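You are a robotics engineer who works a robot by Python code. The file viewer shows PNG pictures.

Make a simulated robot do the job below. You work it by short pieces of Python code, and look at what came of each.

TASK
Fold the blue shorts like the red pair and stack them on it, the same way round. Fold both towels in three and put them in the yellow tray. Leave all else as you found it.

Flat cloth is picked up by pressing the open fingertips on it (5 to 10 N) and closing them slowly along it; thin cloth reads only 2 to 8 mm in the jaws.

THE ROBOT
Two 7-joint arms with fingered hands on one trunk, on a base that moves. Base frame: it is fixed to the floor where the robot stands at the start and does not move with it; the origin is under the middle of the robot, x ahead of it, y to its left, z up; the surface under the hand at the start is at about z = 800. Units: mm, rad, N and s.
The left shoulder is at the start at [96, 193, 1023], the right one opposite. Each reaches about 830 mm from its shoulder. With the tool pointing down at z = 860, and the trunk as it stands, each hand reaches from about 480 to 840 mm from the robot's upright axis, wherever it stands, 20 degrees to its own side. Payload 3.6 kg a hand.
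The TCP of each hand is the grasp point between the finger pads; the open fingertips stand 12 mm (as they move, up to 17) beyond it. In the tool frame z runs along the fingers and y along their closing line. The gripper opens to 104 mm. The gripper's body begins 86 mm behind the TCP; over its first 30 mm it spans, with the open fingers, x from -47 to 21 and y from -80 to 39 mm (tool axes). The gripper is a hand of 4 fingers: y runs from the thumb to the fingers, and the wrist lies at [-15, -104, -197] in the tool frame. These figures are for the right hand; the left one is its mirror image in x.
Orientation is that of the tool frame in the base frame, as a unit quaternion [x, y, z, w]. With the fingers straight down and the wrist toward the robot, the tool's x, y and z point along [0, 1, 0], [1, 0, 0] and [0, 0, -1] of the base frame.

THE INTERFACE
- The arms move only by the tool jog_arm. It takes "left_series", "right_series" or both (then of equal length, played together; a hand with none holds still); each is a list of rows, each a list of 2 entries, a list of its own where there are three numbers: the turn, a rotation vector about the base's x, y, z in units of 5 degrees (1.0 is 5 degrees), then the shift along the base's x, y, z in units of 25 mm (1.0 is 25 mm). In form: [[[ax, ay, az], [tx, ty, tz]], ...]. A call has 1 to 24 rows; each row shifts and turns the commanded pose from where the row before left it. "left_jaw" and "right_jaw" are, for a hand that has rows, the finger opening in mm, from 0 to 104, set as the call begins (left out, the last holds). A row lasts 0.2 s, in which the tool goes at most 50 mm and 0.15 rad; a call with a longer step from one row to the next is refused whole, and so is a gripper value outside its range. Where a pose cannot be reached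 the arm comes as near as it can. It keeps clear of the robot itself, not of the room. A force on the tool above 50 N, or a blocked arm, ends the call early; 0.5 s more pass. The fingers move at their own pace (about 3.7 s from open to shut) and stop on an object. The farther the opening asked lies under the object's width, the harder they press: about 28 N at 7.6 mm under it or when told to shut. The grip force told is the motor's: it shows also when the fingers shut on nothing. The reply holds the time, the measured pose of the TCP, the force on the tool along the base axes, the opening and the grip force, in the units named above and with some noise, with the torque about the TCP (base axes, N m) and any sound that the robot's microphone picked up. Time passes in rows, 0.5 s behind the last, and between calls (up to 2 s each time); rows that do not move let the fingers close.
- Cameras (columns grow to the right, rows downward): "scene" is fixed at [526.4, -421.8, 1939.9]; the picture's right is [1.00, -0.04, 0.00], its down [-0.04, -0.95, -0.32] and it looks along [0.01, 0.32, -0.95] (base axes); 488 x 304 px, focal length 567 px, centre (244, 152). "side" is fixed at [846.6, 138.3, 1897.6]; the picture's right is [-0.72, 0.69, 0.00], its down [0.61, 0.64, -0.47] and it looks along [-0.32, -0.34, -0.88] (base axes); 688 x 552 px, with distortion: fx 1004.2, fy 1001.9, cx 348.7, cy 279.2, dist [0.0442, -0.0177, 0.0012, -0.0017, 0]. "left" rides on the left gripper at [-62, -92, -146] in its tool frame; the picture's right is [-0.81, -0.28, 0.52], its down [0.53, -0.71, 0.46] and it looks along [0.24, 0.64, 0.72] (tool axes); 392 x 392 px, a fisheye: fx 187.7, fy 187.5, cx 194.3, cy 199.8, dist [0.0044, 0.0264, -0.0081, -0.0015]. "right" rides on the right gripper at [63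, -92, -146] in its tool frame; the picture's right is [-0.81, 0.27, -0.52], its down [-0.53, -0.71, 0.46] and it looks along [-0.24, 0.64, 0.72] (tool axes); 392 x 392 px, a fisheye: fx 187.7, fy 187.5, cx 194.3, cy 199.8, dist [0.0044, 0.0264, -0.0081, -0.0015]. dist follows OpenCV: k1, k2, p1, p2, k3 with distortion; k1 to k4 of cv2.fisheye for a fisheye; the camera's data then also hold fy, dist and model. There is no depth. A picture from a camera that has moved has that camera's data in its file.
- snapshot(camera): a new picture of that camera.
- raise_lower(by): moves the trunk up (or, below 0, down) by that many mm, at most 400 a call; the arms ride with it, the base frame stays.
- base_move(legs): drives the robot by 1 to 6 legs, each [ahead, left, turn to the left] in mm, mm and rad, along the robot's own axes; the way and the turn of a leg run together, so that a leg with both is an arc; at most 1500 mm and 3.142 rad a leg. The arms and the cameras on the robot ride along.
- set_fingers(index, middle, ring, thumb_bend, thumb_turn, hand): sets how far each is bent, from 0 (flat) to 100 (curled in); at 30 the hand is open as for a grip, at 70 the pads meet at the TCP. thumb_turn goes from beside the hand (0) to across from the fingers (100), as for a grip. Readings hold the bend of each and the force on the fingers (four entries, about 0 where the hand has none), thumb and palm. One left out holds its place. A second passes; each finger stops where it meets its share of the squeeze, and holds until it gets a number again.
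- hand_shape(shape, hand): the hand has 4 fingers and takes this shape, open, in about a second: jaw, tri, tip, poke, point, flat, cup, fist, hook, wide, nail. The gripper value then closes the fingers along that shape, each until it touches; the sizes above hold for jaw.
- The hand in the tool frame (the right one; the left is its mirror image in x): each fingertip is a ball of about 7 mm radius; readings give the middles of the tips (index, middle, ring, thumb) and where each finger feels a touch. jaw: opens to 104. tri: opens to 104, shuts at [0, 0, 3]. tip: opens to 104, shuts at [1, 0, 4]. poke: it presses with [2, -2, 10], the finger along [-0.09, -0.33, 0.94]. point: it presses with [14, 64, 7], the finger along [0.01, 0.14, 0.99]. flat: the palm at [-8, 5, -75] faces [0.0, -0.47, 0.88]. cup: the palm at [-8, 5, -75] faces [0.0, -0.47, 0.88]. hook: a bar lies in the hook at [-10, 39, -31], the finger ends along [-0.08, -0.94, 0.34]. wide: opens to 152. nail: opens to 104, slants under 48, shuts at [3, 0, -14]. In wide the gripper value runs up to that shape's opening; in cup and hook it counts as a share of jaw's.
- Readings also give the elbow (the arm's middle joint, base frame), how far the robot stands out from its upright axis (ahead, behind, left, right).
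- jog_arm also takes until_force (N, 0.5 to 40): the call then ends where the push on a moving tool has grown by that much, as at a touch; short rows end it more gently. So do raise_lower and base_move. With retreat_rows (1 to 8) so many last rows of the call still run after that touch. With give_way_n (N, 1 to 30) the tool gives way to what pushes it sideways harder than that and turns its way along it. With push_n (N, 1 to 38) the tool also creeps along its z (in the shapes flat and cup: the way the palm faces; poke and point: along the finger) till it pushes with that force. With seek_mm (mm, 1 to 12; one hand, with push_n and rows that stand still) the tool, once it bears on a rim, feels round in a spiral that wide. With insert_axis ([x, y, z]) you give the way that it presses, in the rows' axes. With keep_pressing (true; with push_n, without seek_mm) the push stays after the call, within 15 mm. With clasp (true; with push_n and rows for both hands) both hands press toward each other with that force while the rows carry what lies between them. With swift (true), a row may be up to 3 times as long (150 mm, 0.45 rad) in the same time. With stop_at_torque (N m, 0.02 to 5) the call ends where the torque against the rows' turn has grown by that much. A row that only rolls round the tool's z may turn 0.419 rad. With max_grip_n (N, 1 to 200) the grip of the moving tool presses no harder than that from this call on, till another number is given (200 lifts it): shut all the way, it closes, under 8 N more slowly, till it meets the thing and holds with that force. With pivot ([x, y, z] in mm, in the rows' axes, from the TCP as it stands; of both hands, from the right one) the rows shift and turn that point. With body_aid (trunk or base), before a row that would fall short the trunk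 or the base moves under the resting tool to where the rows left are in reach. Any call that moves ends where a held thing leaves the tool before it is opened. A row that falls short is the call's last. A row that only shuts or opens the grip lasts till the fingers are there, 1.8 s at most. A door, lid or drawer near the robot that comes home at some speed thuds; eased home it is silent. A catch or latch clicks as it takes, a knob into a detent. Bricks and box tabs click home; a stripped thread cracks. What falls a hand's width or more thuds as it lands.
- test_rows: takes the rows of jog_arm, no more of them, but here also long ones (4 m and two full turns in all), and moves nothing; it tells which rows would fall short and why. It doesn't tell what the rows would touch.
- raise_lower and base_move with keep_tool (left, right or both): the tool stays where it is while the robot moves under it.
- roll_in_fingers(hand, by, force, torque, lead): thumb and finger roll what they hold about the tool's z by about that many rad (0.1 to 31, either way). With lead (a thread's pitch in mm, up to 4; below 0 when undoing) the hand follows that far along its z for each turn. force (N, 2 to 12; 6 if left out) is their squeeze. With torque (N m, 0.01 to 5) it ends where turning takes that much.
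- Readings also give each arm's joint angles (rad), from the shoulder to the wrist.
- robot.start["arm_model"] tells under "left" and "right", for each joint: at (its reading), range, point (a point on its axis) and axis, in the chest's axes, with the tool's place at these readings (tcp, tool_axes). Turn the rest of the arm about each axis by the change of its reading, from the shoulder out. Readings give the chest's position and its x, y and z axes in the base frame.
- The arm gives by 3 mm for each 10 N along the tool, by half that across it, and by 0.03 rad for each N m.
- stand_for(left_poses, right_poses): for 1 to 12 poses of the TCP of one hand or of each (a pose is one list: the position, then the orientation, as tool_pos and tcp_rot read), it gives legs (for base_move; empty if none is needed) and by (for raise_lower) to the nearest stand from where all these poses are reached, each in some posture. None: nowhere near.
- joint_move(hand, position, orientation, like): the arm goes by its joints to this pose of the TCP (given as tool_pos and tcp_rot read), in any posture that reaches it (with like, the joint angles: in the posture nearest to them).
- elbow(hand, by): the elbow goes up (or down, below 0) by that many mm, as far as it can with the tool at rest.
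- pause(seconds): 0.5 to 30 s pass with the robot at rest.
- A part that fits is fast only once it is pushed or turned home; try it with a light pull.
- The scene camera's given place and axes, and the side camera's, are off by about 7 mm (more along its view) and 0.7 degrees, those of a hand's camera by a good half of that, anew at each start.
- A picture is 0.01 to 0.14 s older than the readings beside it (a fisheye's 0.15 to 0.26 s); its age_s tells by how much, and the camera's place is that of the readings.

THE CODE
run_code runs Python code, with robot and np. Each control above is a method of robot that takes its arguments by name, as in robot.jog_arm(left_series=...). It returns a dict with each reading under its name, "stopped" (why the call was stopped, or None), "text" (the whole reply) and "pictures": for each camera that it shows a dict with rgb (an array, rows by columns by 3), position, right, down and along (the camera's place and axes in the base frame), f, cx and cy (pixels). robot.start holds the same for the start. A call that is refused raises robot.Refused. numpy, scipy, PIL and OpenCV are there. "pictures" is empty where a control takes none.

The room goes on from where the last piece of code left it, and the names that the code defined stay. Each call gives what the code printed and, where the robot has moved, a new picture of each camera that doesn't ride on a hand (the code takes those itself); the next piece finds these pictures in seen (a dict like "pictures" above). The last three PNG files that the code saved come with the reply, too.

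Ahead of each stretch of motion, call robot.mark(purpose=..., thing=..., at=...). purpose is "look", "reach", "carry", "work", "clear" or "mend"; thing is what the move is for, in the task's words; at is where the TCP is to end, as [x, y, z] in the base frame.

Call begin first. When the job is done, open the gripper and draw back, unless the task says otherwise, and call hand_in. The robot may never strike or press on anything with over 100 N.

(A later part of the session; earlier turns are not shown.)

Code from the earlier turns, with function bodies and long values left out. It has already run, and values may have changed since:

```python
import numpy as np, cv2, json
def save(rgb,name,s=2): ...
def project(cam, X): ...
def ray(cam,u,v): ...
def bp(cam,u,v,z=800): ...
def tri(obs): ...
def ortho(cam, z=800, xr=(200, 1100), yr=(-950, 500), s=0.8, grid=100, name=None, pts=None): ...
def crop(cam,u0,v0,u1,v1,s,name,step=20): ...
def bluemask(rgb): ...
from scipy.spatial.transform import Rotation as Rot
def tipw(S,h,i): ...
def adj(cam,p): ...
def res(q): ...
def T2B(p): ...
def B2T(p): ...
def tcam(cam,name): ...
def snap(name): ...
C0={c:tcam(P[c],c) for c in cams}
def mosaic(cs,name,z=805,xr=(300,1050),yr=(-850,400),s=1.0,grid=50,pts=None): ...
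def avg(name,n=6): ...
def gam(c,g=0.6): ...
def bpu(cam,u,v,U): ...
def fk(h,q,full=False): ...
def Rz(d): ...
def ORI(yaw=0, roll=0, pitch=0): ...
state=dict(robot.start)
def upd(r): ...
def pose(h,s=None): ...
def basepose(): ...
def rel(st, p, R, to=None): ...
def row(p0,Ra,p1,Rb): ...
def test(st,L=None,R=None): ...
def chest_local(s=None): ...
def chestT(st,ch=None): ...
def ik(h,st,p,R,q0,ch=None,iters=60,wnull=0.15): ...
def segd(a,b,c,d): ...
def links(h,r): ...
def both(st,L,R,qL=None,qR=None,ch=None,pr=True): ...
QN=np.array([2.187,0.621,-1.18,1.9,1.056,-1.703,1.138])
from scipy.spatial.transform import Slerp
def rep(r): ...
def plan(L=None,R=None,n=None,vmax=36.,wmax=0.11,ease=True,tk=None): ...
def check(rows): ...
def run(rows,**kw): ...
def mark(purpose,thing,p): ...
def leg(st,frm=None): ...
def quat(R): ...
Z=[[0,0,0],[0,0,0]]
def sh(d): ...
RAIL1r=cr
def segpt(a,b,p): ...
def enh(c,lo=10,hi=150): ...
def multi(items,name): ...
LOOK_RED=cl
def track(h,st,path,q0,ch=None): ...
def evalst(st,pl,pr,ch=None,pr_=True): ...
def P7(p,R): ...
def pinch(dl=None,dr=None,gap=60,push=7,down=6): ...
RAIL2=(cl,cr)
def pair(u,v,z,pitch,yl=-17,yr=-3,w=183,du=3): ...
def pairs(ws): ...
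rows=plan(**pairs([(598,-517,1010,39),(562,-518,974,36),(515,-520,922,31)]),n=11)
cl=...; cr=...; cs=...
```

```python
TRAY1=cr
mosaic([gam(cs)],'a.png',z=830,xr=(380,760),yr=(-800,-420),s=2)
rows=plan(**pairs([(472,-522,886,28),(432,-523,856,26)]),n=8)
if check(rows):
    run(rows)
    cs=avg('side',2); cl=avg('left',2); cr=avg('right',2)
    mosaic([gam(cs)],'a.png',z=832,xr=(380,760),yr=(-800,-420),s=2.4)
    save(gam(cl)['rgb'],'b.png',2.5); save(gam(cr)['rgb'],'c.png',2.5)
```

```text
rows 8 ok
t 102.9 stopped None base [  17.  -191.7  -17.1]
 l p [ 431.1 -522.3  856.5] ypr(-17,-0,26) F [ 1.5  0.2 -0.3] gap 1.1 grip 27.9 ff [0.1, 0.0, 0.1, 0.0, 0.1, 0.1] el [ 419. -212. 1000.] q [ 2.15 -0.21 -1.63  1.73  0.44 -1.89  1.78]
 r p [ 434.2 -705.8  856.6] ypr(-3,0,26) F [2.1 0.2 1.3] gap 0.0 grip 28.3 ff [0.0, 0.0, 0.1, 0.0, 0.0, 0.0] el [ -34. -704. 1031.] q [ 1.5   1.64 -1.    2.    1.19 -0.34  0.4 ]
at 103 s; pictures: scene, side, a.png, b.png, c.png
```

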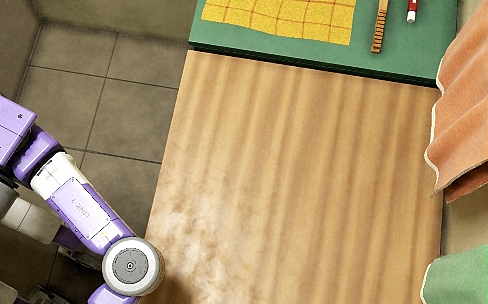

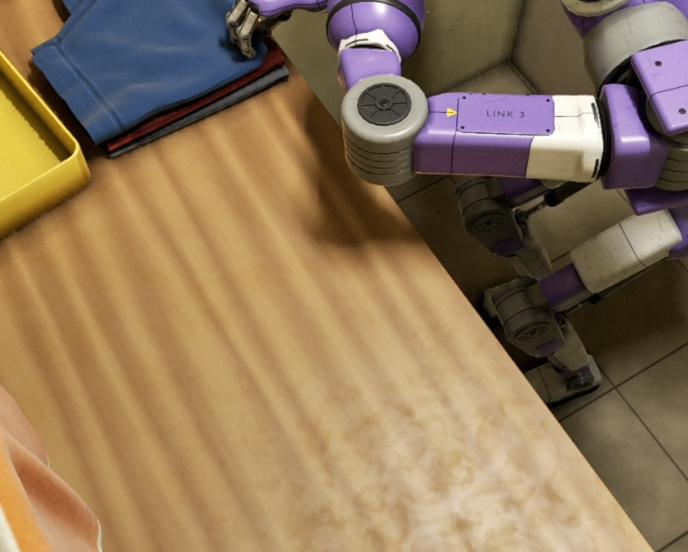

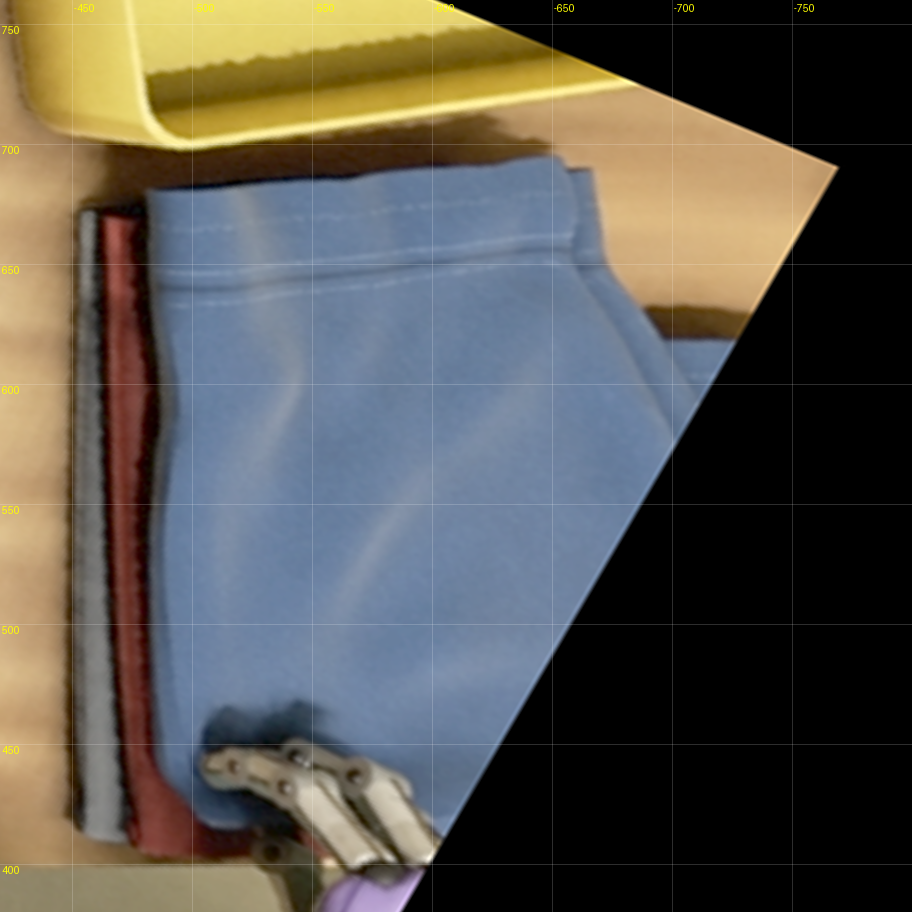

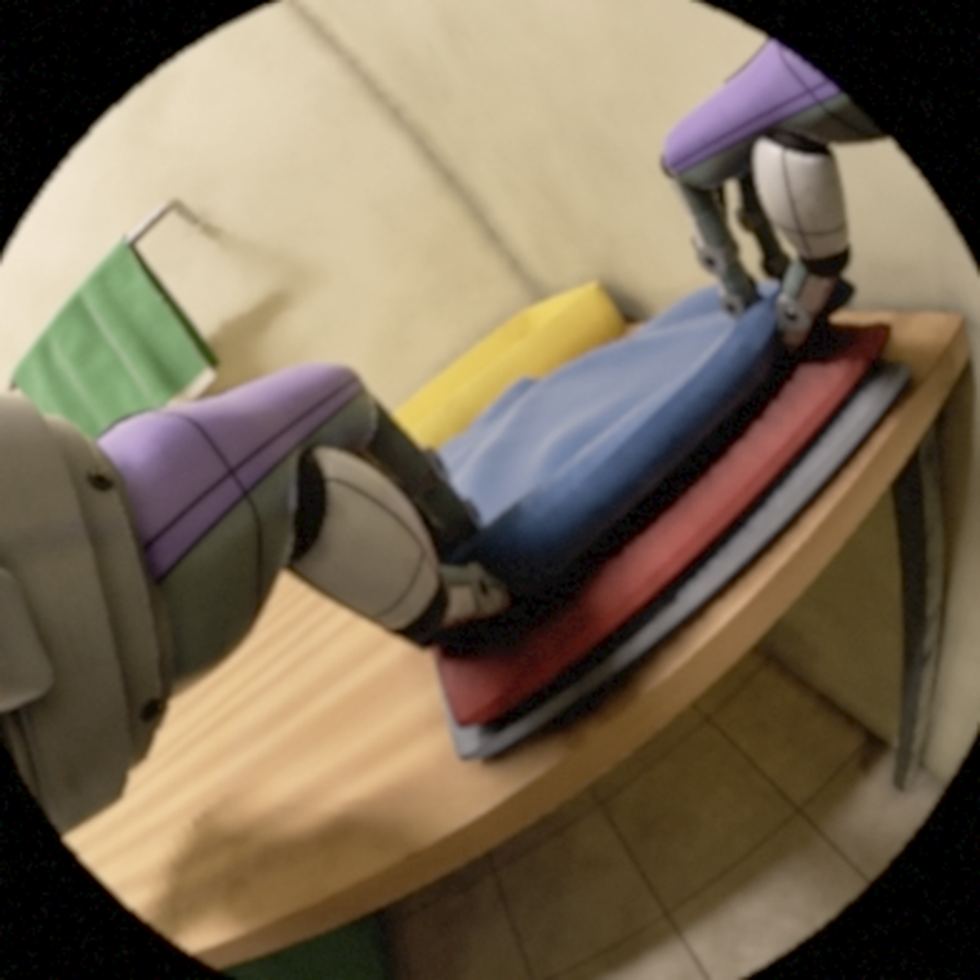

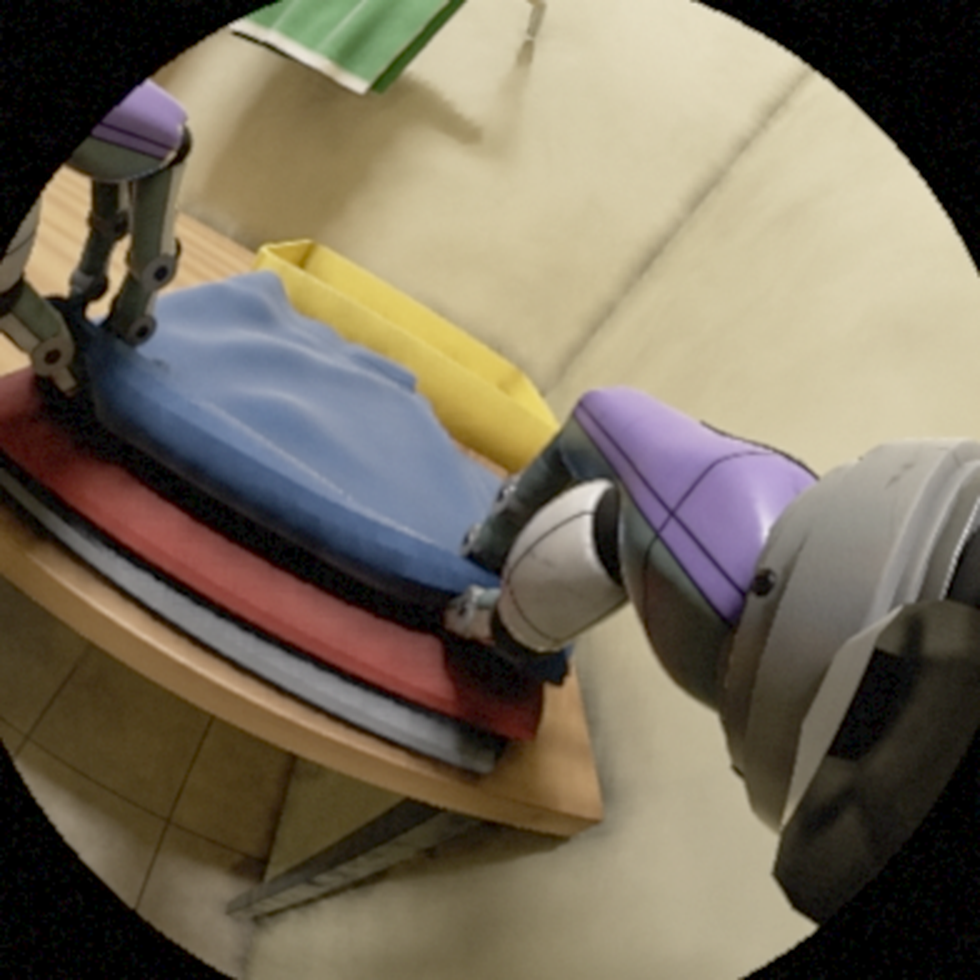

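```python
rows=plan(L=[((419,-520,854),ORI(-20,0,24))],R=[((415,-703,854),ORI(-5,0,28))],n=4)
if check(rows):
    run(rows)
    mark('clear','blue shorts',(440,-480,950))
    ls=[Z]*3+[sh((-1,0,1.2))]*4
    r=robot.jog_arm(left_series=ls,right_series=ls,left_jaw=38,right_jaw=38); rep(r)
    rows=plan(L=[((415,-516,890),ORI(-20,0,22)),((450,-450,965),ORI(-20,0,15))],R=[((410,-700,890),ORI(-5,0,26)),((450,-660,965),ORI(-5,0,15))],n=7)
    if check(rows): run(rows)
    cs=avg('side',4); cl=avg('left',4); cr=avg('right',4)
    mosaic([gam(cs)],'a.png',z=836,xr=(360,760),yr=(-800,-420),s=2.4)
    save(gam(cl)['rgb'],'b.png',2.5); save(gam(cr)['rgb'],'c.png',2.5)
```

```text
rows 4 ok
t 104.9 stopped None base [  17.  -191.7  -17.1]
 l p [ 419.2 -520.1  854. ] ypr(-20,-0,24) F [1.5 0.  0.3] gap 1.1 grip 27.9 ff [0.1, 0.0, 0.0, 0.1, 0.0, 0.0] el [ 422. -207. 1002.] q [ 2.15 -0.19 -1.62  1.77  0.47 -1.86  1.77]
 r p [ 414.8 -702.9  854.2] ypr(-5,0,28) F [ 2.9 -1.   2.6] gap 0.0 grip 27.7 ff [0.1, 0.0, 0.0, 0.0, 0.0, 0.1] el [ -52. -698. 1046.] q [ 1.52  1.72 -1.09  2.08  0.94 -0.26  0.67]
t 107.4 stopped None base [  17.  -191.7  -17.2]
 l p [ 415.  -520.4  858.5] ypr(-20,0,24) F [ 0.1  0.6 -0.9] gap 39.9 grip 0.0 ff [0.0, 0.1, 0.0, 0.0, 0.0, 0.0] el [ 422. -208. 1003.] q [ 2.15 -0.2  -1.61  1.78  0.48 -1.87  1.76]
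 r p [ 410.7 -702.7  858.2] ypr(-5,0,28) F [ 0.8 -1.   0.1] gap 38.9 grip 0.1 ff [0.1, 0.1, 0.0, 0.0, 0.0, 0.0] el [ -57. -695. 1049.] q [ 1.52  1.74 -1.09  2.09  0.93 -0.26  0.7 ]
rows 7 ok
t 109.3 stopped None base [  17.  -191.7  -17.2]
 l p [ 449.7 -450.4  965.6] ypr(-20,0,15) F [-0.2  0.4 -0.2] gap 39.9 grip 0.1 ff [0.0, 0.0, 0.1, 0.0, 0.0, 0.0] el [ 447. -129. 1112.] q [ 2.5   0.07 -1.46  1.9   0.98 -1.77  1.7 ]
 r p [ 449.6 -661.1  965.2] ypr(-5,-0,15) F [ 0.2 -0.4  0.3] gap 38.6 grip 0.0 ff [0.0, 0.0, 0.0, 0.0, 0.0, 0.0] el [  41. -714. 1003.] q [ 1.74  1.35 -0.67  1.99  1.32 -1.16  0.38]
at 109 s; pictures: scene, side, a.png, b.png, c.png
```

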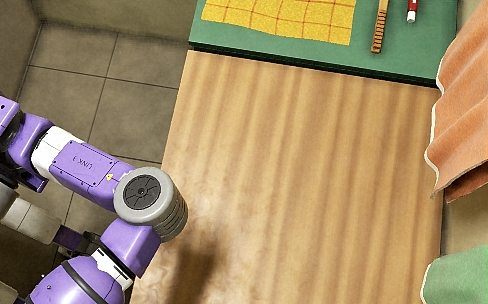

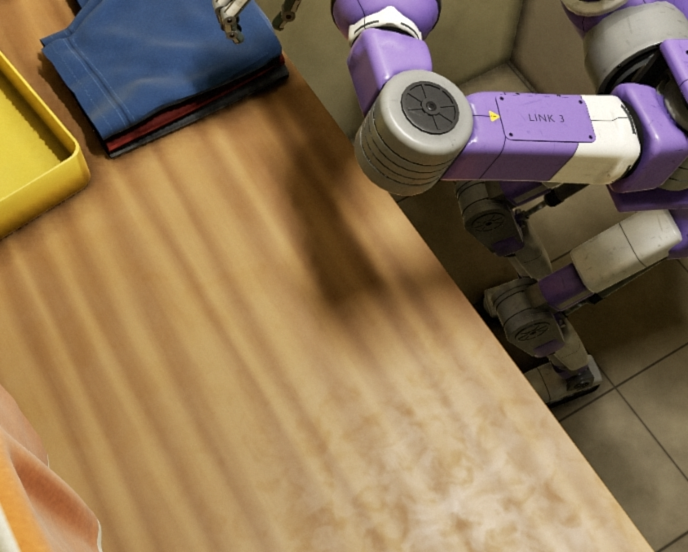

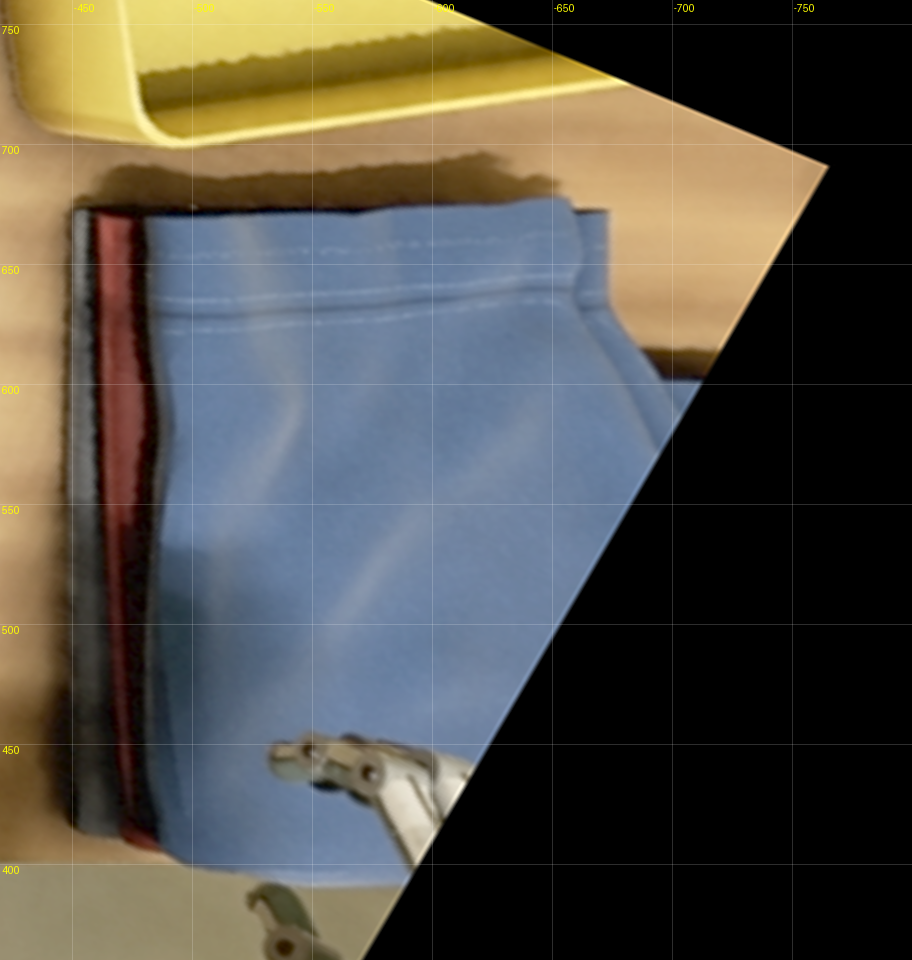

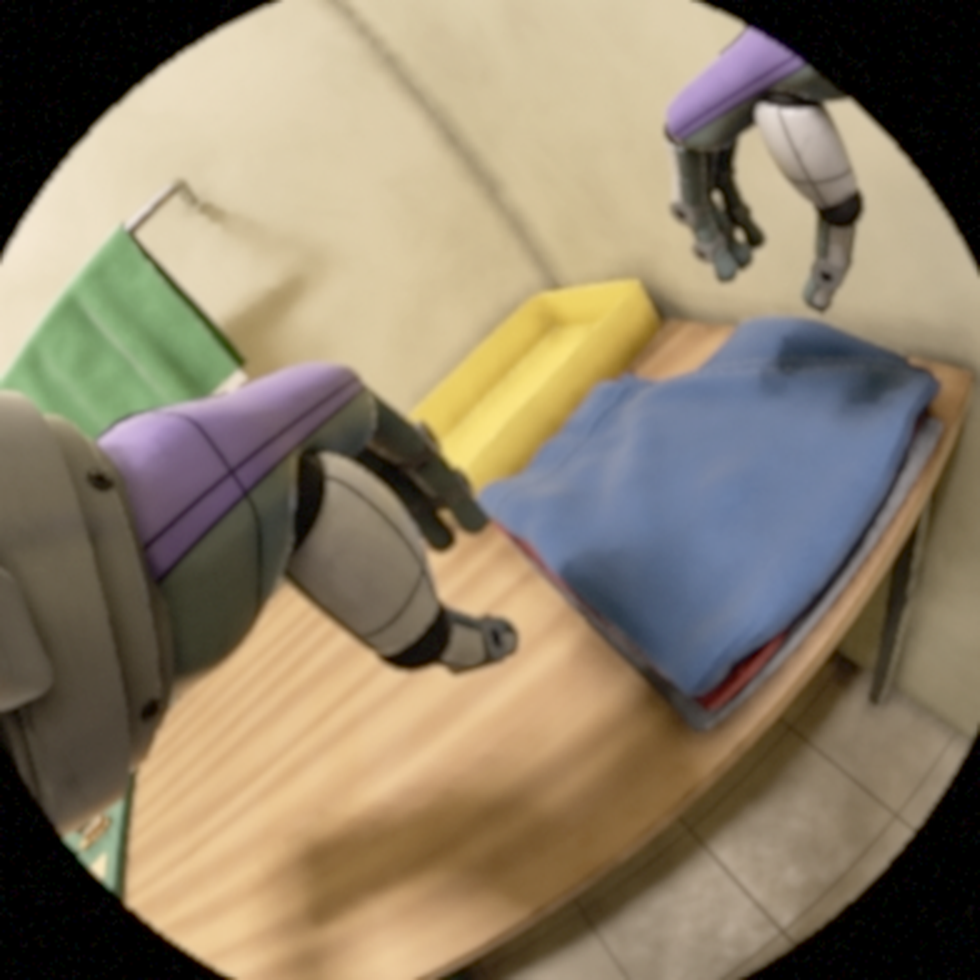

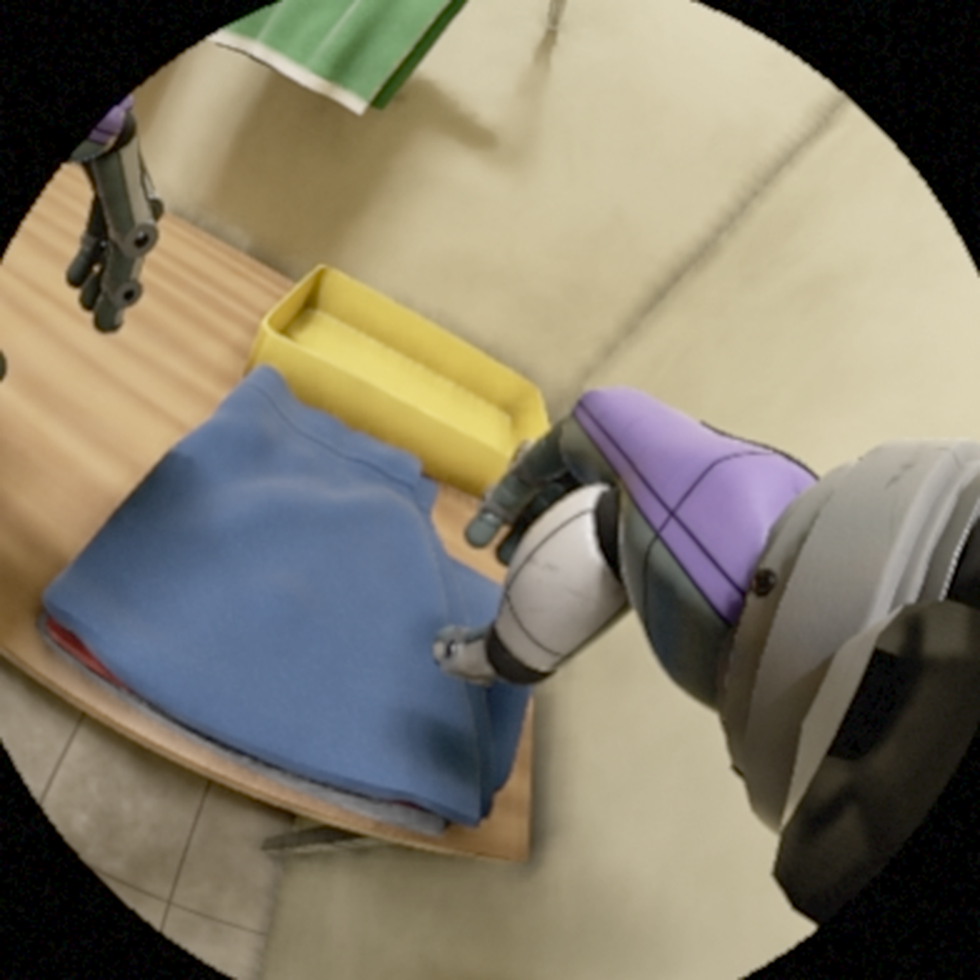

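```python
TRAY2=(cl,cr)
mosaic([gam(cr)],'a.png',z=836,xr=(350,750),yr=(-850,-420),s=2)
multi([(gam(cr,0.9),(90,90,230,210),5,10),(gam(cl,0.9),(150,100,280,220),5,10)],'b.png')
multi([(gam(RAIL2[1],0.9),(160,260,290,360),5,10),(gam(TRAY1,0.9),(60,110,210,230),5,10)],'c.png')
```

```text
at 109 s; pictures: b.png, _t.png, c.png
```

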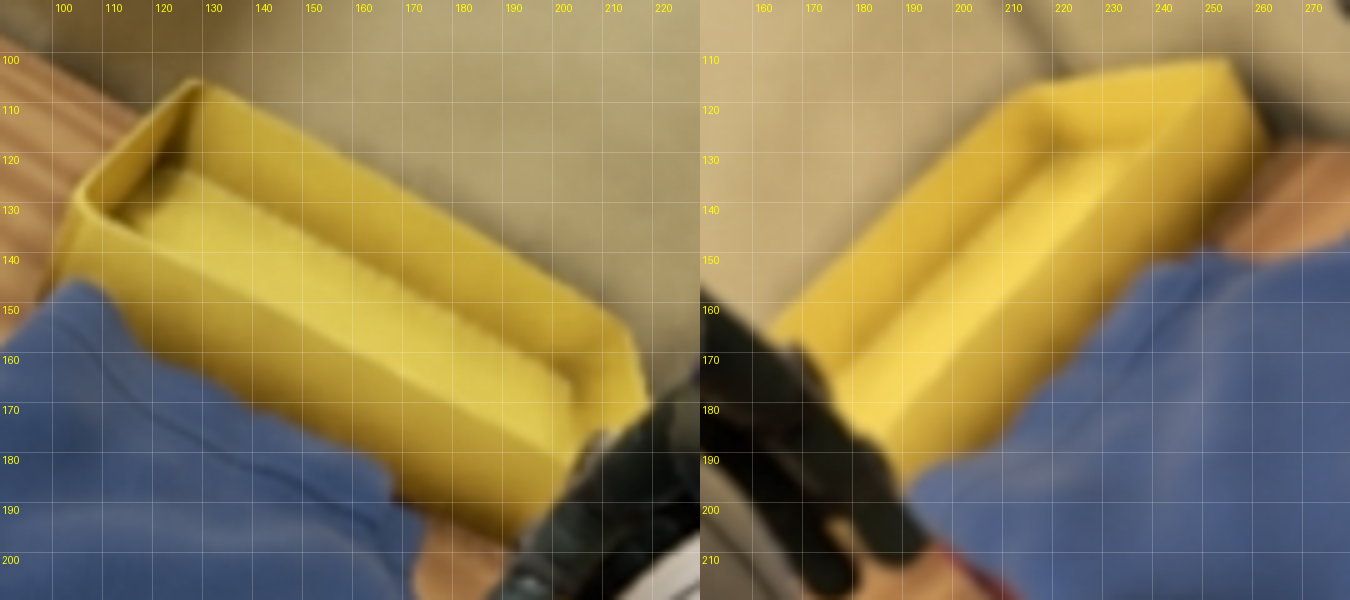

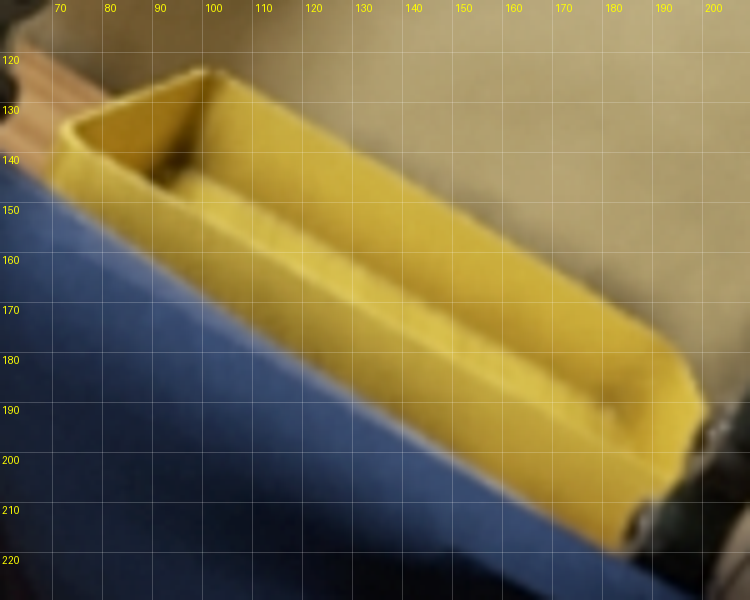

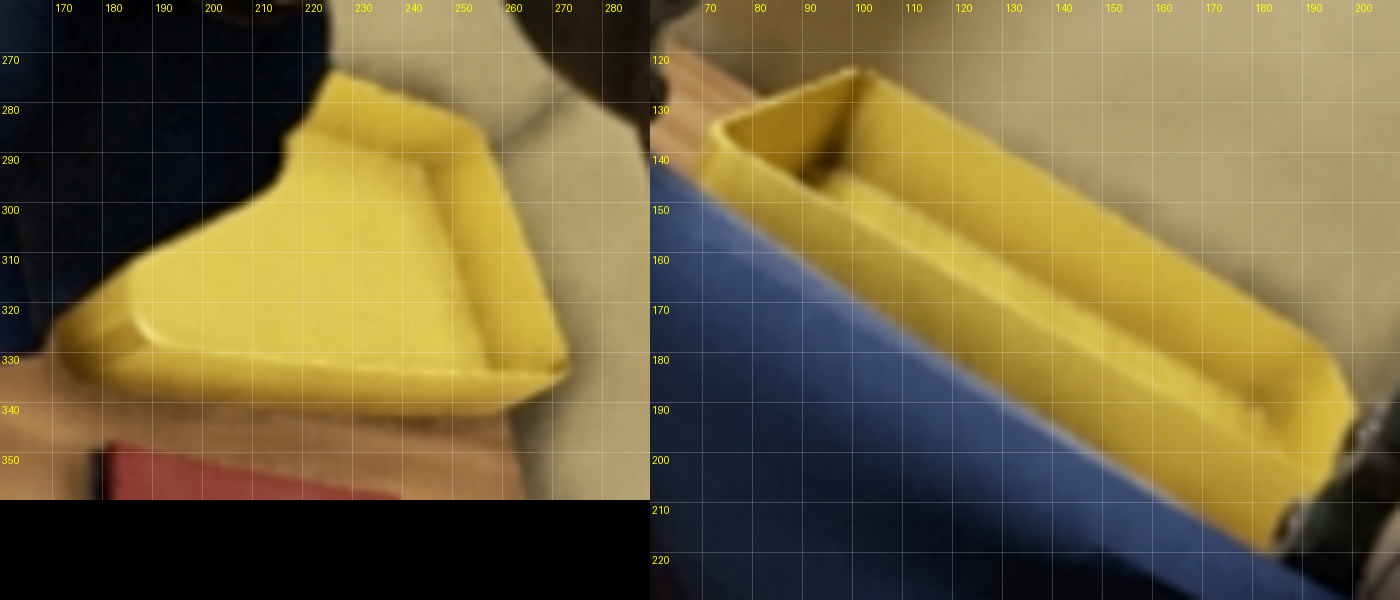

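```python
r2l,r2r=RAIL2; t2l,t2r=TRAY2
print('NL',tri([(C0['side'],76,147),(t2r,105,128.5),(r2r,187,326),(TRAY1,72,135)]))
print('FL',tri([(t2r,129,106),(TRAY1,101,123.5),(LOOK_RED,124,128)]))
print('FR',tri([(t2r,214.5,155),(t2l,215,116.5),(r2r,255,284.5),(TRAY1,195,180)]))
print('NR',tri([(t2l,254.5,111.5),(r2r,273,334)]))
print('floor FR',tri([(r2r,245,293),(t2r,203,166)]))
mosaic([gam(r2r,0.9)],'a.png',z=866,xr=(650,1020),yr=(-850,-400),s=2)
crop(gam(r2r,0.9),60,0,330,220,4.5,'b.png',10)
crop(gam(r2l,0.9),60,10,330,220,4.5,'c.png',10)
```

```text
NL (array([ 706.7, -457.7,  871.8]), array([2.4, 1. , 2.4, 1.1]))
FL (array([ 911.1, -430. ,  873.3]), array([2.9, 2.7, 0.6]))
FR (array([ 979.2, -782.4,  867. ]), array([2.4, 4.9, 1.6, 1.2]))
NR (array([ 755.9, -803.2,  868.4]), array([0.1, 0.1]))
floor FR (array([ 967.1, -771.6,  812.9]), array([3.5, 3.5]))
at 109 s; pictures: a.png, b.png, c.png
```

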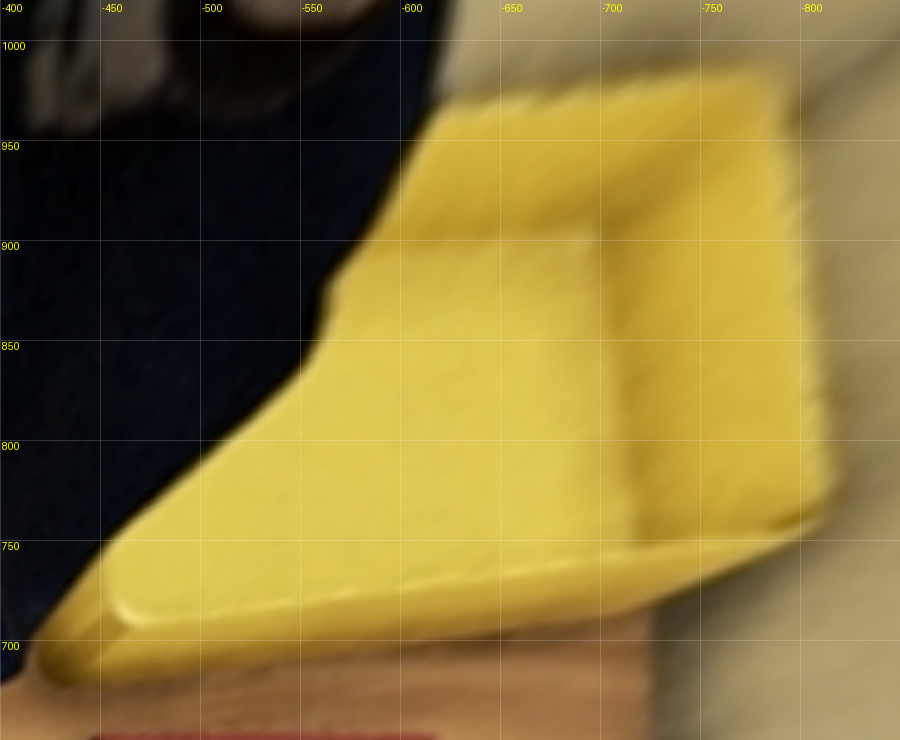

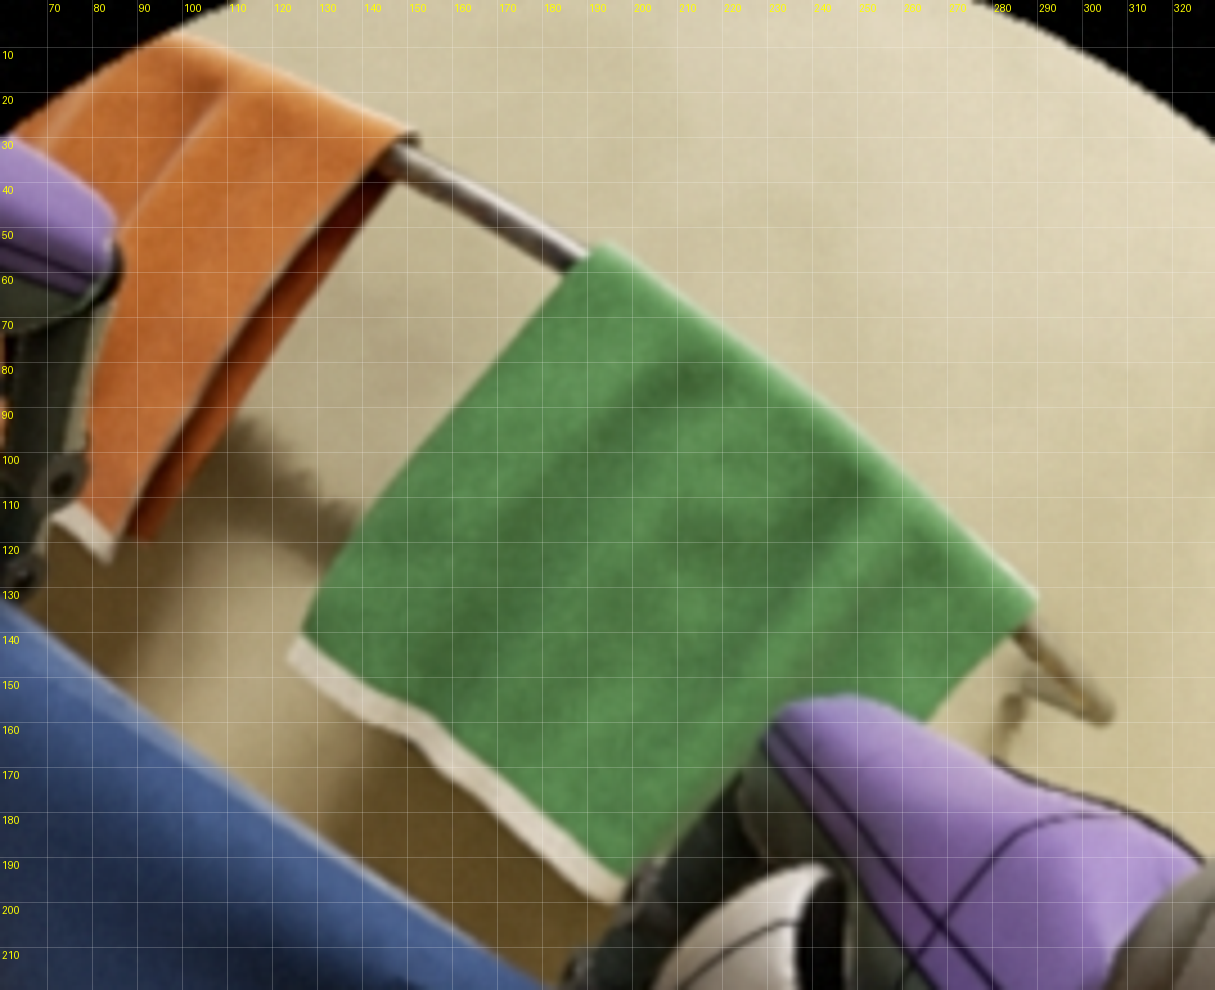

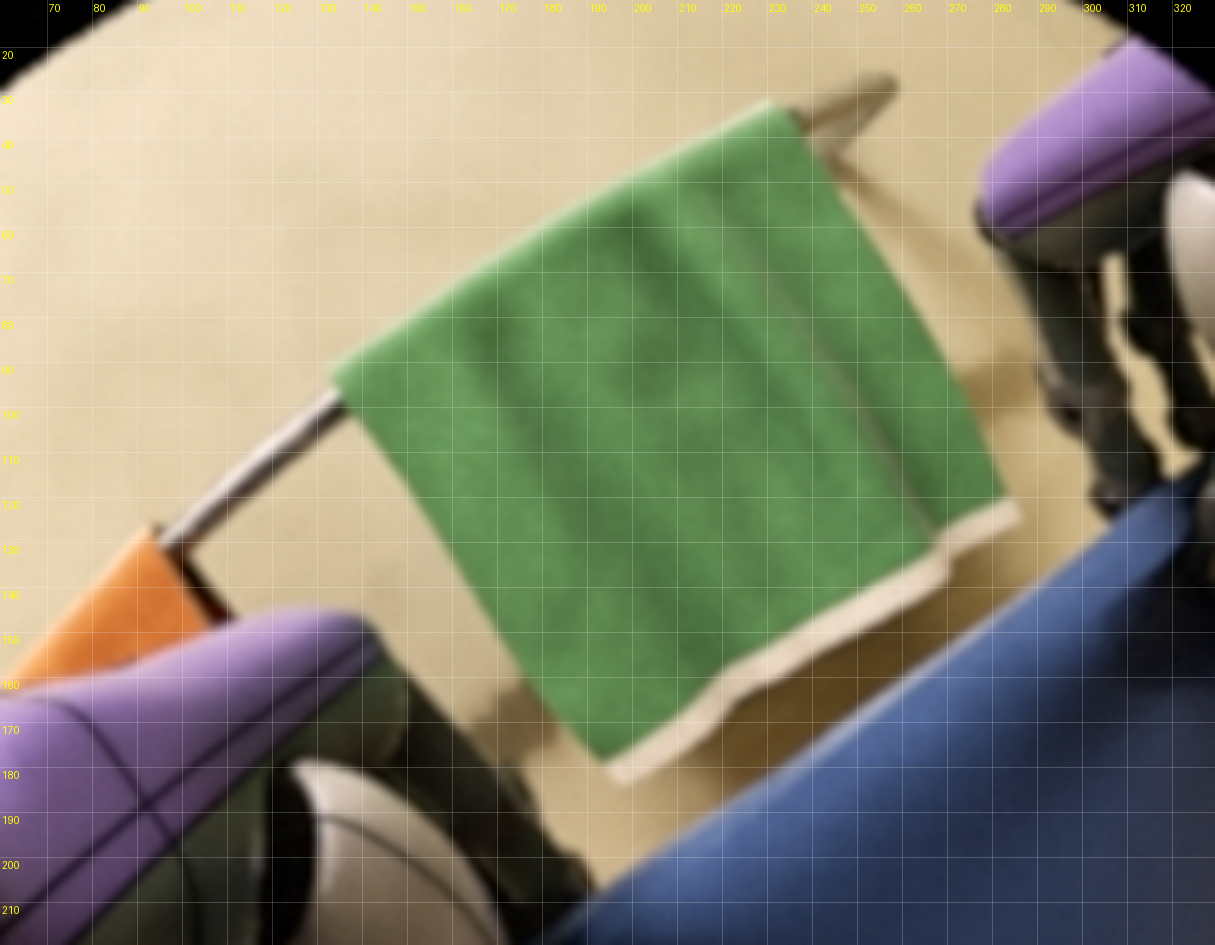

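```python
mosaic([gam(t2r,0.8)],'a.png',z=836,xr=(350,750),yr=(-850,-420),s=2)
mosaic([gam(t2l,0.8)],'b.png',z=836,xr=(350,750),yr=(-850,-420),s=2)
```

```text
at 109 s; pictures: a.png, b.png
```

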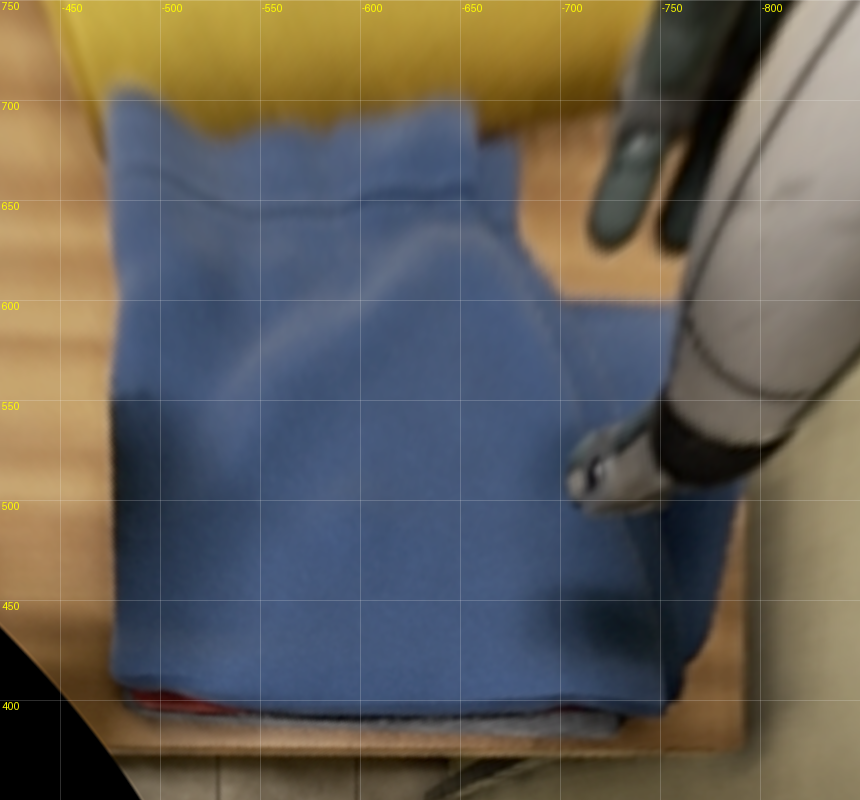

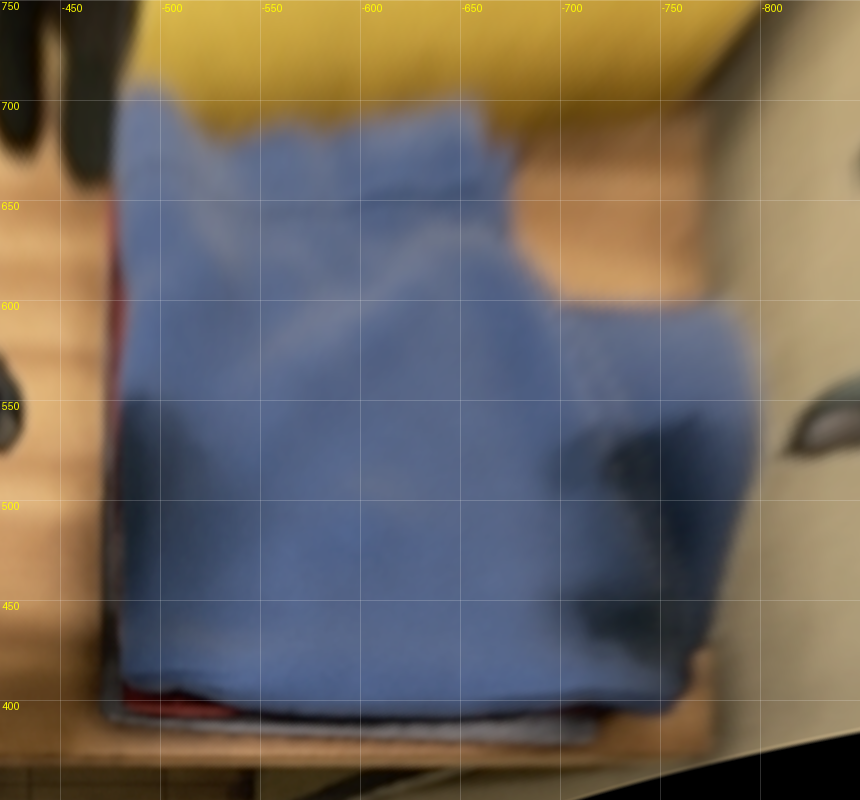

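```python
print('green TL',tri([(r2r,193,53),(r2l,133,93)]))
print('green TR',tri([(r2r,290,132),(r2l,231,31)]))
print('green BL',tri([(r2r,123,146),(r2l,198,184),(RAIL1r,273,127)]))
print('green BR',tri([(r2l,286.5,125),(C0['right'],323.5,138.5),(t2r,144,46)]))
print('green back BR',tri([(TRAY1,131,57),(t2r,152,44)]))
print('orange TR',tri([(r2r,151,29),(r2l,94,127)]))
print('orange BR',tri([(r2r,83.5,124.5),(RAIL1r,158,132),(C0['scene'],430.5,198)]))
print('orange back BR',tri([(r2r,93,120),(RAIL1r,169,117.5),(C0['scene'],447,202.5)]))
print('rail',tri([(r2r,167,46),(r2l,115,113)]),'rail end',tri([(r2r,304,157),(r2l,256,28)]),'foot',tri([(r2r,286,153),(r2l,245,44),(TRAY1,198,32)]))
print('green back BL',tri([(RAIL1r,276,130),(C0['right'],265,71)]))
```

```text
green TL (array([ 866.1, -151.2, 1308.7]), array([0.9, 0.9]))
green TR (array([ 863.8, -396.3, 1311.1]), array([0.9, 0.9]))
green BL (array([ 879.2, -140.1, 1077.5]), array([1.1, 1.6, 1.2]))
green BR (array([ 877.2, -390.3, 1066.3]), array([1.3, 1.1, 1.5]))
green back BR (array([ 885.1, -405.3, 1080.8]), array([0.7, 0.7]))
orange TR (array([ 875.5,  -47.9, 1311.2]), array([1., 1.]))
orange BR (array([ 875.9,  -33. , 1067.9]), array([1.7, 2.6, 1.9]))
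orange back BR (array([ 898.3,  -38.8, 1080.4]), array([2.5, 2.5, 1.1]))
rail (array([ 868.8, -100.5, 1297.6]), array([2.4, 2.4])) rail end (array([ 878.7, -470. , 1299. ]), array([0.3, 0.3])) foot (array([ 989.9, -487.9, 1294.5]), array([2.3, 4.5, 3.2]))
green back BL (array([ 883.3, -144.6, 1073.8]), array([0.4, 0.4]))
at 109 s; pictures: none, as the robot has not moved
```

```python
def interp(ws,n=6):
    out=[]
    for (p0,R0_),(p1,R1_) in zip(ws[:-1],ws[1:]):
        sl=Slerp([0,1],Rot.from_matrix([R0_,R1_]))
        for t in np.linspace(0,1,n+1)[1:]: out.append((np.array(p0)*(1-t)+np.array(p1)*t,sl(t).as_matrix()))
    return out
def show(h,st,ws,q0=None,n=6):
    rs=track(h,st,interp(ws,n),state[h+'_joint angles'] if q0 is None else q0)
    for r in rs[n-1::n]: print(' ',h[0],r['tcp'].round(),'err %.0f'%r['err'],r['q'].round(2),'m %.2f j%d'%(r['marg'].min(),r['marg'].argmin()+1),'el',r['el'].round(),'wr',r['wr'].round())
    print('   worst err %.0f, min|q6| %.2f'%(max(r['err'] for r in rs),min(abs(r['q'][5]) for r in rs)))
    return rs
for st in [(160,-240,0),(200,-240,0)]:
 for yw in (0,15):
  print(st,yw)
  for h,v,sg in (('left',-160,-1),('right',-368,1)):
    show(h,st,[((700,v,1000),ORI(sg*yw,0,15)),((760,v,1040),ORI(sg*yw,0,60)),((830,v,1060),ORI(sg*yw,0,100)),((870,v,1090),ORI(sg*yw,0,120))],QN)
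```

```text
(160, -240, 0) 0
  l [ 760. -160. 1040.] err 0 [ 2.11  0.73 -1.37  2.29 -0.08 -1.54  1.42] m 0.23 j4 el [ 504.  139. 1003.] wr [ 537. -145. 1048.]
  l [ 830. -160. 1060.] err 0 [ 1.69  0.56 -1.2   1.77 -1.26 -1.14  1.83] m 0.74 j4 el [499.  97. 892.] wr [ 654. -145.  923.]
  l [ 870. -160. 1090.] err 0 [ 1.78  0.37 -1.22  1.23 -1.72 -1.26  2.3 ] m 0.70 j7 el [529.  40. 904.] wr [ 751. -145.  901.]
   worst err 0, min|q6| 1.12
  r [ 760. -368. 1040.] err 0 [ 2.03  0.89 -1.27  2.33 -0.06 -1.4   1.39] m 0.18 j4 el [ 465. -658.  991.] wr [ 537. -383. 1048.]
  r [ 830. -368. 1060.] err 0 [ 1.64  0.68 -1.14  1.81 -1.27 -1.08  1.91] m 0.71 j4 el [ 475. -609.  893.] wr [ 654. -383.  923.]
  r [ 870. -368. 1090.] err 0 [ 1.76  0.48 -1.19  1.28 -1.72 -1.24  2.38] m 0.62 j7 el [ 516. -551.  905.] wr [ 751. -383.  901.]
   worst err 0, min|q6| 1.07
(160, -240, 0) 15
  l [ 760. -160. 1040.] err 0 [ 1.88  0.87 -1.1   2.29  0.   -1.09  1.3 ] m 0.22 j4 el [465. 176. 964.] wr [ 548.  -88. 1048.]
  l [ 830. -160. 1060.] err 0 [ 1.46  0.55 -0.85  1.76 -1.51 -0.7   2.14] m 0.75 j4 el [468.  98. 846.] wr [ 664. -100.  923.]
  l [ 870. -160. 1090.] err 0 [ 1.83  0.43 -1.3   1.21 -1.74 -1.24  2.63] m 0.37 j7 el [529.  59. 919.] wr [ 759. -115.  901.]
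   worst err 0, min|q6| 0.70
  r [ 760. -368. 1040.] err 0 [ 1.78  1.02 -0.97  2.3   0.06 -0.94  1.27] m 0.21 j4 el [ 423. -686.  960.] wr [ 548. -440. 1048.]
  r [ 830. -368. 1060.] err 0 [ 1.32  0.57 -0.62  1.78 -1.67 -0.54  2.29] m 0.71 j7 el [ 441. -585.  825.] wr [ 664. -428.  923.]
  r [ 870. -368. 1090.] err 0 [ 1.84  0.54 -1.31  1.24 -1.73 -1.25  2.72] m 0.28 j7 el [ 516. -568.  925.] wr [ 759. -413.  901.]
   worst err 0, min|q6| 0.47
(200, -240, 0) 0
  l [ 760. -160. 1040.] err 0 [ 2.18  0.74 -1.42  2.43 -0.06 -1.68  1.45] m 0.09 j4 el [ 542.  143. 1017.] wr [ 537. -145. 1048.]
  l [ 830. -160. 1060.] err 0 [ 1.64  0.62 -1.19  1.94 -1.24 -1.19  1.72] m 0.57 j4 el [525. 111. 884.] wr [ 654. -145.  923.]
  l [ 870. -160. 1090.] err 0 [ 1.69  0.45 -1.17  1.46 -1.72 -1.23  2.17] m 0.77 j6 el [552.  64. 887.] wr [ 751. -145.  901.]
   worst err 0, min|q6| 1.15
  r [ 760. -368. 1040.] err 0 [ 2.08  0.93 -1.31  2.48 -0.04 -1.52  1.42] m 0.04 j4 el [ 498. -666. 1001.] wr [ 537. -383. 1048.]
  r [ 830. -368. 1060.] err 0 [ 1.62  0.76 -1.16  1.98 -1.24 -1.15  1.83] m 0.54 j4 el [ 500. -627.  894.] wr [ 654. -383.  923.]
  r [ 870. -368. 1090.] err 0 [ 1.68  0.56 -1.14  1.5  -1.72 -1.22  2.25] m 0.75 j7 el [ 536. -576.  890.] wr [ 751. -383.  901.]
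   worst err 0, min|q6| 1.12
(200, -240, 0) 15
  l [ 760. -160. 1040.] err 0 [ 1.93  0.93 -1.15  2.44  0.   -1.21  1.35] m 0.07 j4 el [496. 187. 975.] wr [ 548.  -88. 1048.]
  l [ 830. -160. 1060.] err 0 [ 1.48  0.67 -0.97  1.94 -1.38 -0.85  2.03] m 0.58 j4 el [497. 128. 861.] wr [ 664. -100.  923.]
  l [ 870. -160. 1090.] err 0 [ 1.74  0.52 -1.22  1.45 -1.75 -1.2   2.5 ] m 0.50 j7 el [550.  85. 901.] wr [ 759. -115.  901.]
   worst err 0, min|q6| 0.85
  r [ 760. -368. 1040.] err 0 [ 1.8   1.1  -0.99  2.45  0.06 -1.02  1.33] m 0.06 j4 el [ 445. -699.  971.] wr [ 548. -440. 1048.]
  r [ 830. -368. 1060.] err 0 [ 1.31  0.7  -0.72  1.95 -1.49 -0.67  2.15] m 0.56 j4 el [ 463. -619.  839.] wr [ 664. -428.  923.]
  r [ 870. -368. 1090.] err 0 [ 1.73  0.63 -1.2   1.47 -1.76 -1.2   2.6 ] m 0.40 j7 el [ 533. -593.  905.] wr [ 759. -413.  901.]
   worst err 0, min|q6| 0.67
at 109 s; pictures: none, as the robot has not moved
```

```python
def nullscan(h,st,p,R,q0,ch=None,step=0.06,n=25):
    r=ik(h,st,p,R,q0,ch); out=[r]
    for sg in (1,-1):
        q=r['q'].copy(); prev=None
        for i in range(n):
            x,rr,pts,axs=fk(h,q,True); J=np.vstack([np.cross(axs,x-pts).T/300,axs.T]); nv=np.linalg.svd(J)[2][-1]
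            if prev is None: nv*=sg*np.sign(nv[0]+1e-9)
            elif nv@prev<0: nv=-nv
            prev=nv; rr=ik(h,st,p,R,q+step*nv,ch,iters=9,wnull=0); q=rr['q']
            if rr['err']>1 or rr['marg'].min()<0.02: break
            out.append(rr)
    return sorted(out,key=lambda r:r['el'][2])
for st in [(170,-200,0),(170,-240,0)]:
  for pit in (110,120,130):
    for h,v in (('left',-160),('right',-368)):
        q=track(h,st,interp([((700,v,1000),ORI(0,0,15)),((760,v,1040),ORI(0,0,60)),((870,v,1090),ORI(0,0,pit))]),QN)[-1]['q']
        o=nullscan(h,st,(870,v,1090),ORI(0,0,pit),q); o=[r for r in o if r['marg'].min()>0.15]
        print(st,pit,h,'top elbow',o[-1]['el'].round(),o[-1]['q'].round(2),'wr',o[-1]['wr'].round())
```

```text
(170, -200, 0) 110 left top elbow [ 566.   61. 1057.] [ 2.38  0.3  -2.16  1.44 -0.82 -1.73  2.27] wr [ 720. -145.  924.]
(170, -200, 0) 110 right top elbow [ 525. -559. 1045.] [ 2.36  0.64 -2.11  1.55 -1.02 -1.6   2.4 ] wr [ 720. -383.  924.]
(170, -200, 0) 120 left top elbow [ 572.   34. 1041.] [ 2.33  0.2  -2.23  1.24 -0.89 -1.84  2.38] wr [ 751. -145.  901.]
(170, -200, 0) 120 right top elbow [ 543. -526. 1043.] [ 2.35  0.52 -2.23  1.35 -1.02 -1.8   2.53] wr [ 751. -383.  901.]
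(170, -200, 0) 130 left top elbow [ 574.   13. 1001.] [ 2.19  0.14 -2.11  0.96 -1.09 -1.85  2.45] wr [ 786. -145.  883.]
(170, -200, 0) 130 right top elbow [ 554. -502. 1009.] [ 2.22  0.44 -2.12  1.09 -1.16 -1.86  2.61] wr [ 786. -383.  883.]
(170, -240, 0) 110 left top elbow [ 557.   54. 1056.] [ 2.38  0.41 -2.15  1.5  -0.88 -1.71  2.3 ] wr [ 720. -145.  924.]
(170, -240, 0) 110 right top elbow [ 540. -571. 1051.] [ 2.37  0.54 -2.14  1.54 -0.95 -1.66  2.35] wr [ 720. -383.  924.]
(170, -240, 0) 120 left top elbow [ 566.   26. 1043.] [ 2.34  0.31 -2.23  1.3  -0.93 -1.84  2.41] wr [ 751. -145.  901.]
(170, -240, 0) 120 right top elbow [ 554. -540. 1044.] [ 2.35  0.42 -2.23  1.34 -0.98 -1.82  2.47] wr [ 751. -383.  901.]
(170, -240, 0) 130 left top elbow [ 570.    8. 1000.] [ 2.19  0.26 -2.07  1.03 -1.16 -1.84  2.47] wr [ 786. -145.  883.]
(170, -240, 0) 130 right top elbow [ 561. -520. 1003.] [ 2.2   0.37 -2.08  1.08 -1.18 -1.84  2.54] wr [ 786. -383.  883.]
at 109 s; pictures: none, as the robot has not moved
```

```python
ST4=(165,-215,0)
b=basepose()
Lw=[rel(ST4,(700,-230,1010),ORI(-5,0,45)),rel(ST4,(795,-162,1050),ORI(0,0,85))]
Rw=[rel(ST4,(690,-440,1010),ORI(3,0,45)),rel(ST4,(795,-366,1050),ORI(0,0,85))]
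rows=plan(L=Lw,R=Rw,n=15)
if check(rows):
    mark('reach','green towel',(872,-162,1090))
    run(rows,left_jaw=50,right_jaw=50)
    print(state['stands out'])
```

```text
rows 15 right hand would fall short: row 7, 8, 9 (row 7: joint 4 at its end (1 is at the shoulder); short by 7.0 mm and 0.052 rad; the last pose is in reach with the trunk moved by 50.0 mm; with body_aid the robot looks for a place from which the rows are in reach)
left fingertips at the last pose, as now bent (base frame): [[552.0, -465.0, 1075.0], [560.0, -449.0, 1076.0], [565.0, -434.0, 1075.0], [550.0, -456.0, 1022.0]]
right fingertips at the last pose, as now bent (base frame): [[457.0, -631.0, 1076.0], [448.0, -646.0, 1076.0], [437.0, -658.0, 1076.0], [449.0, -634.0, 1023.0]]
at 109 s; pictures: scene, side
```

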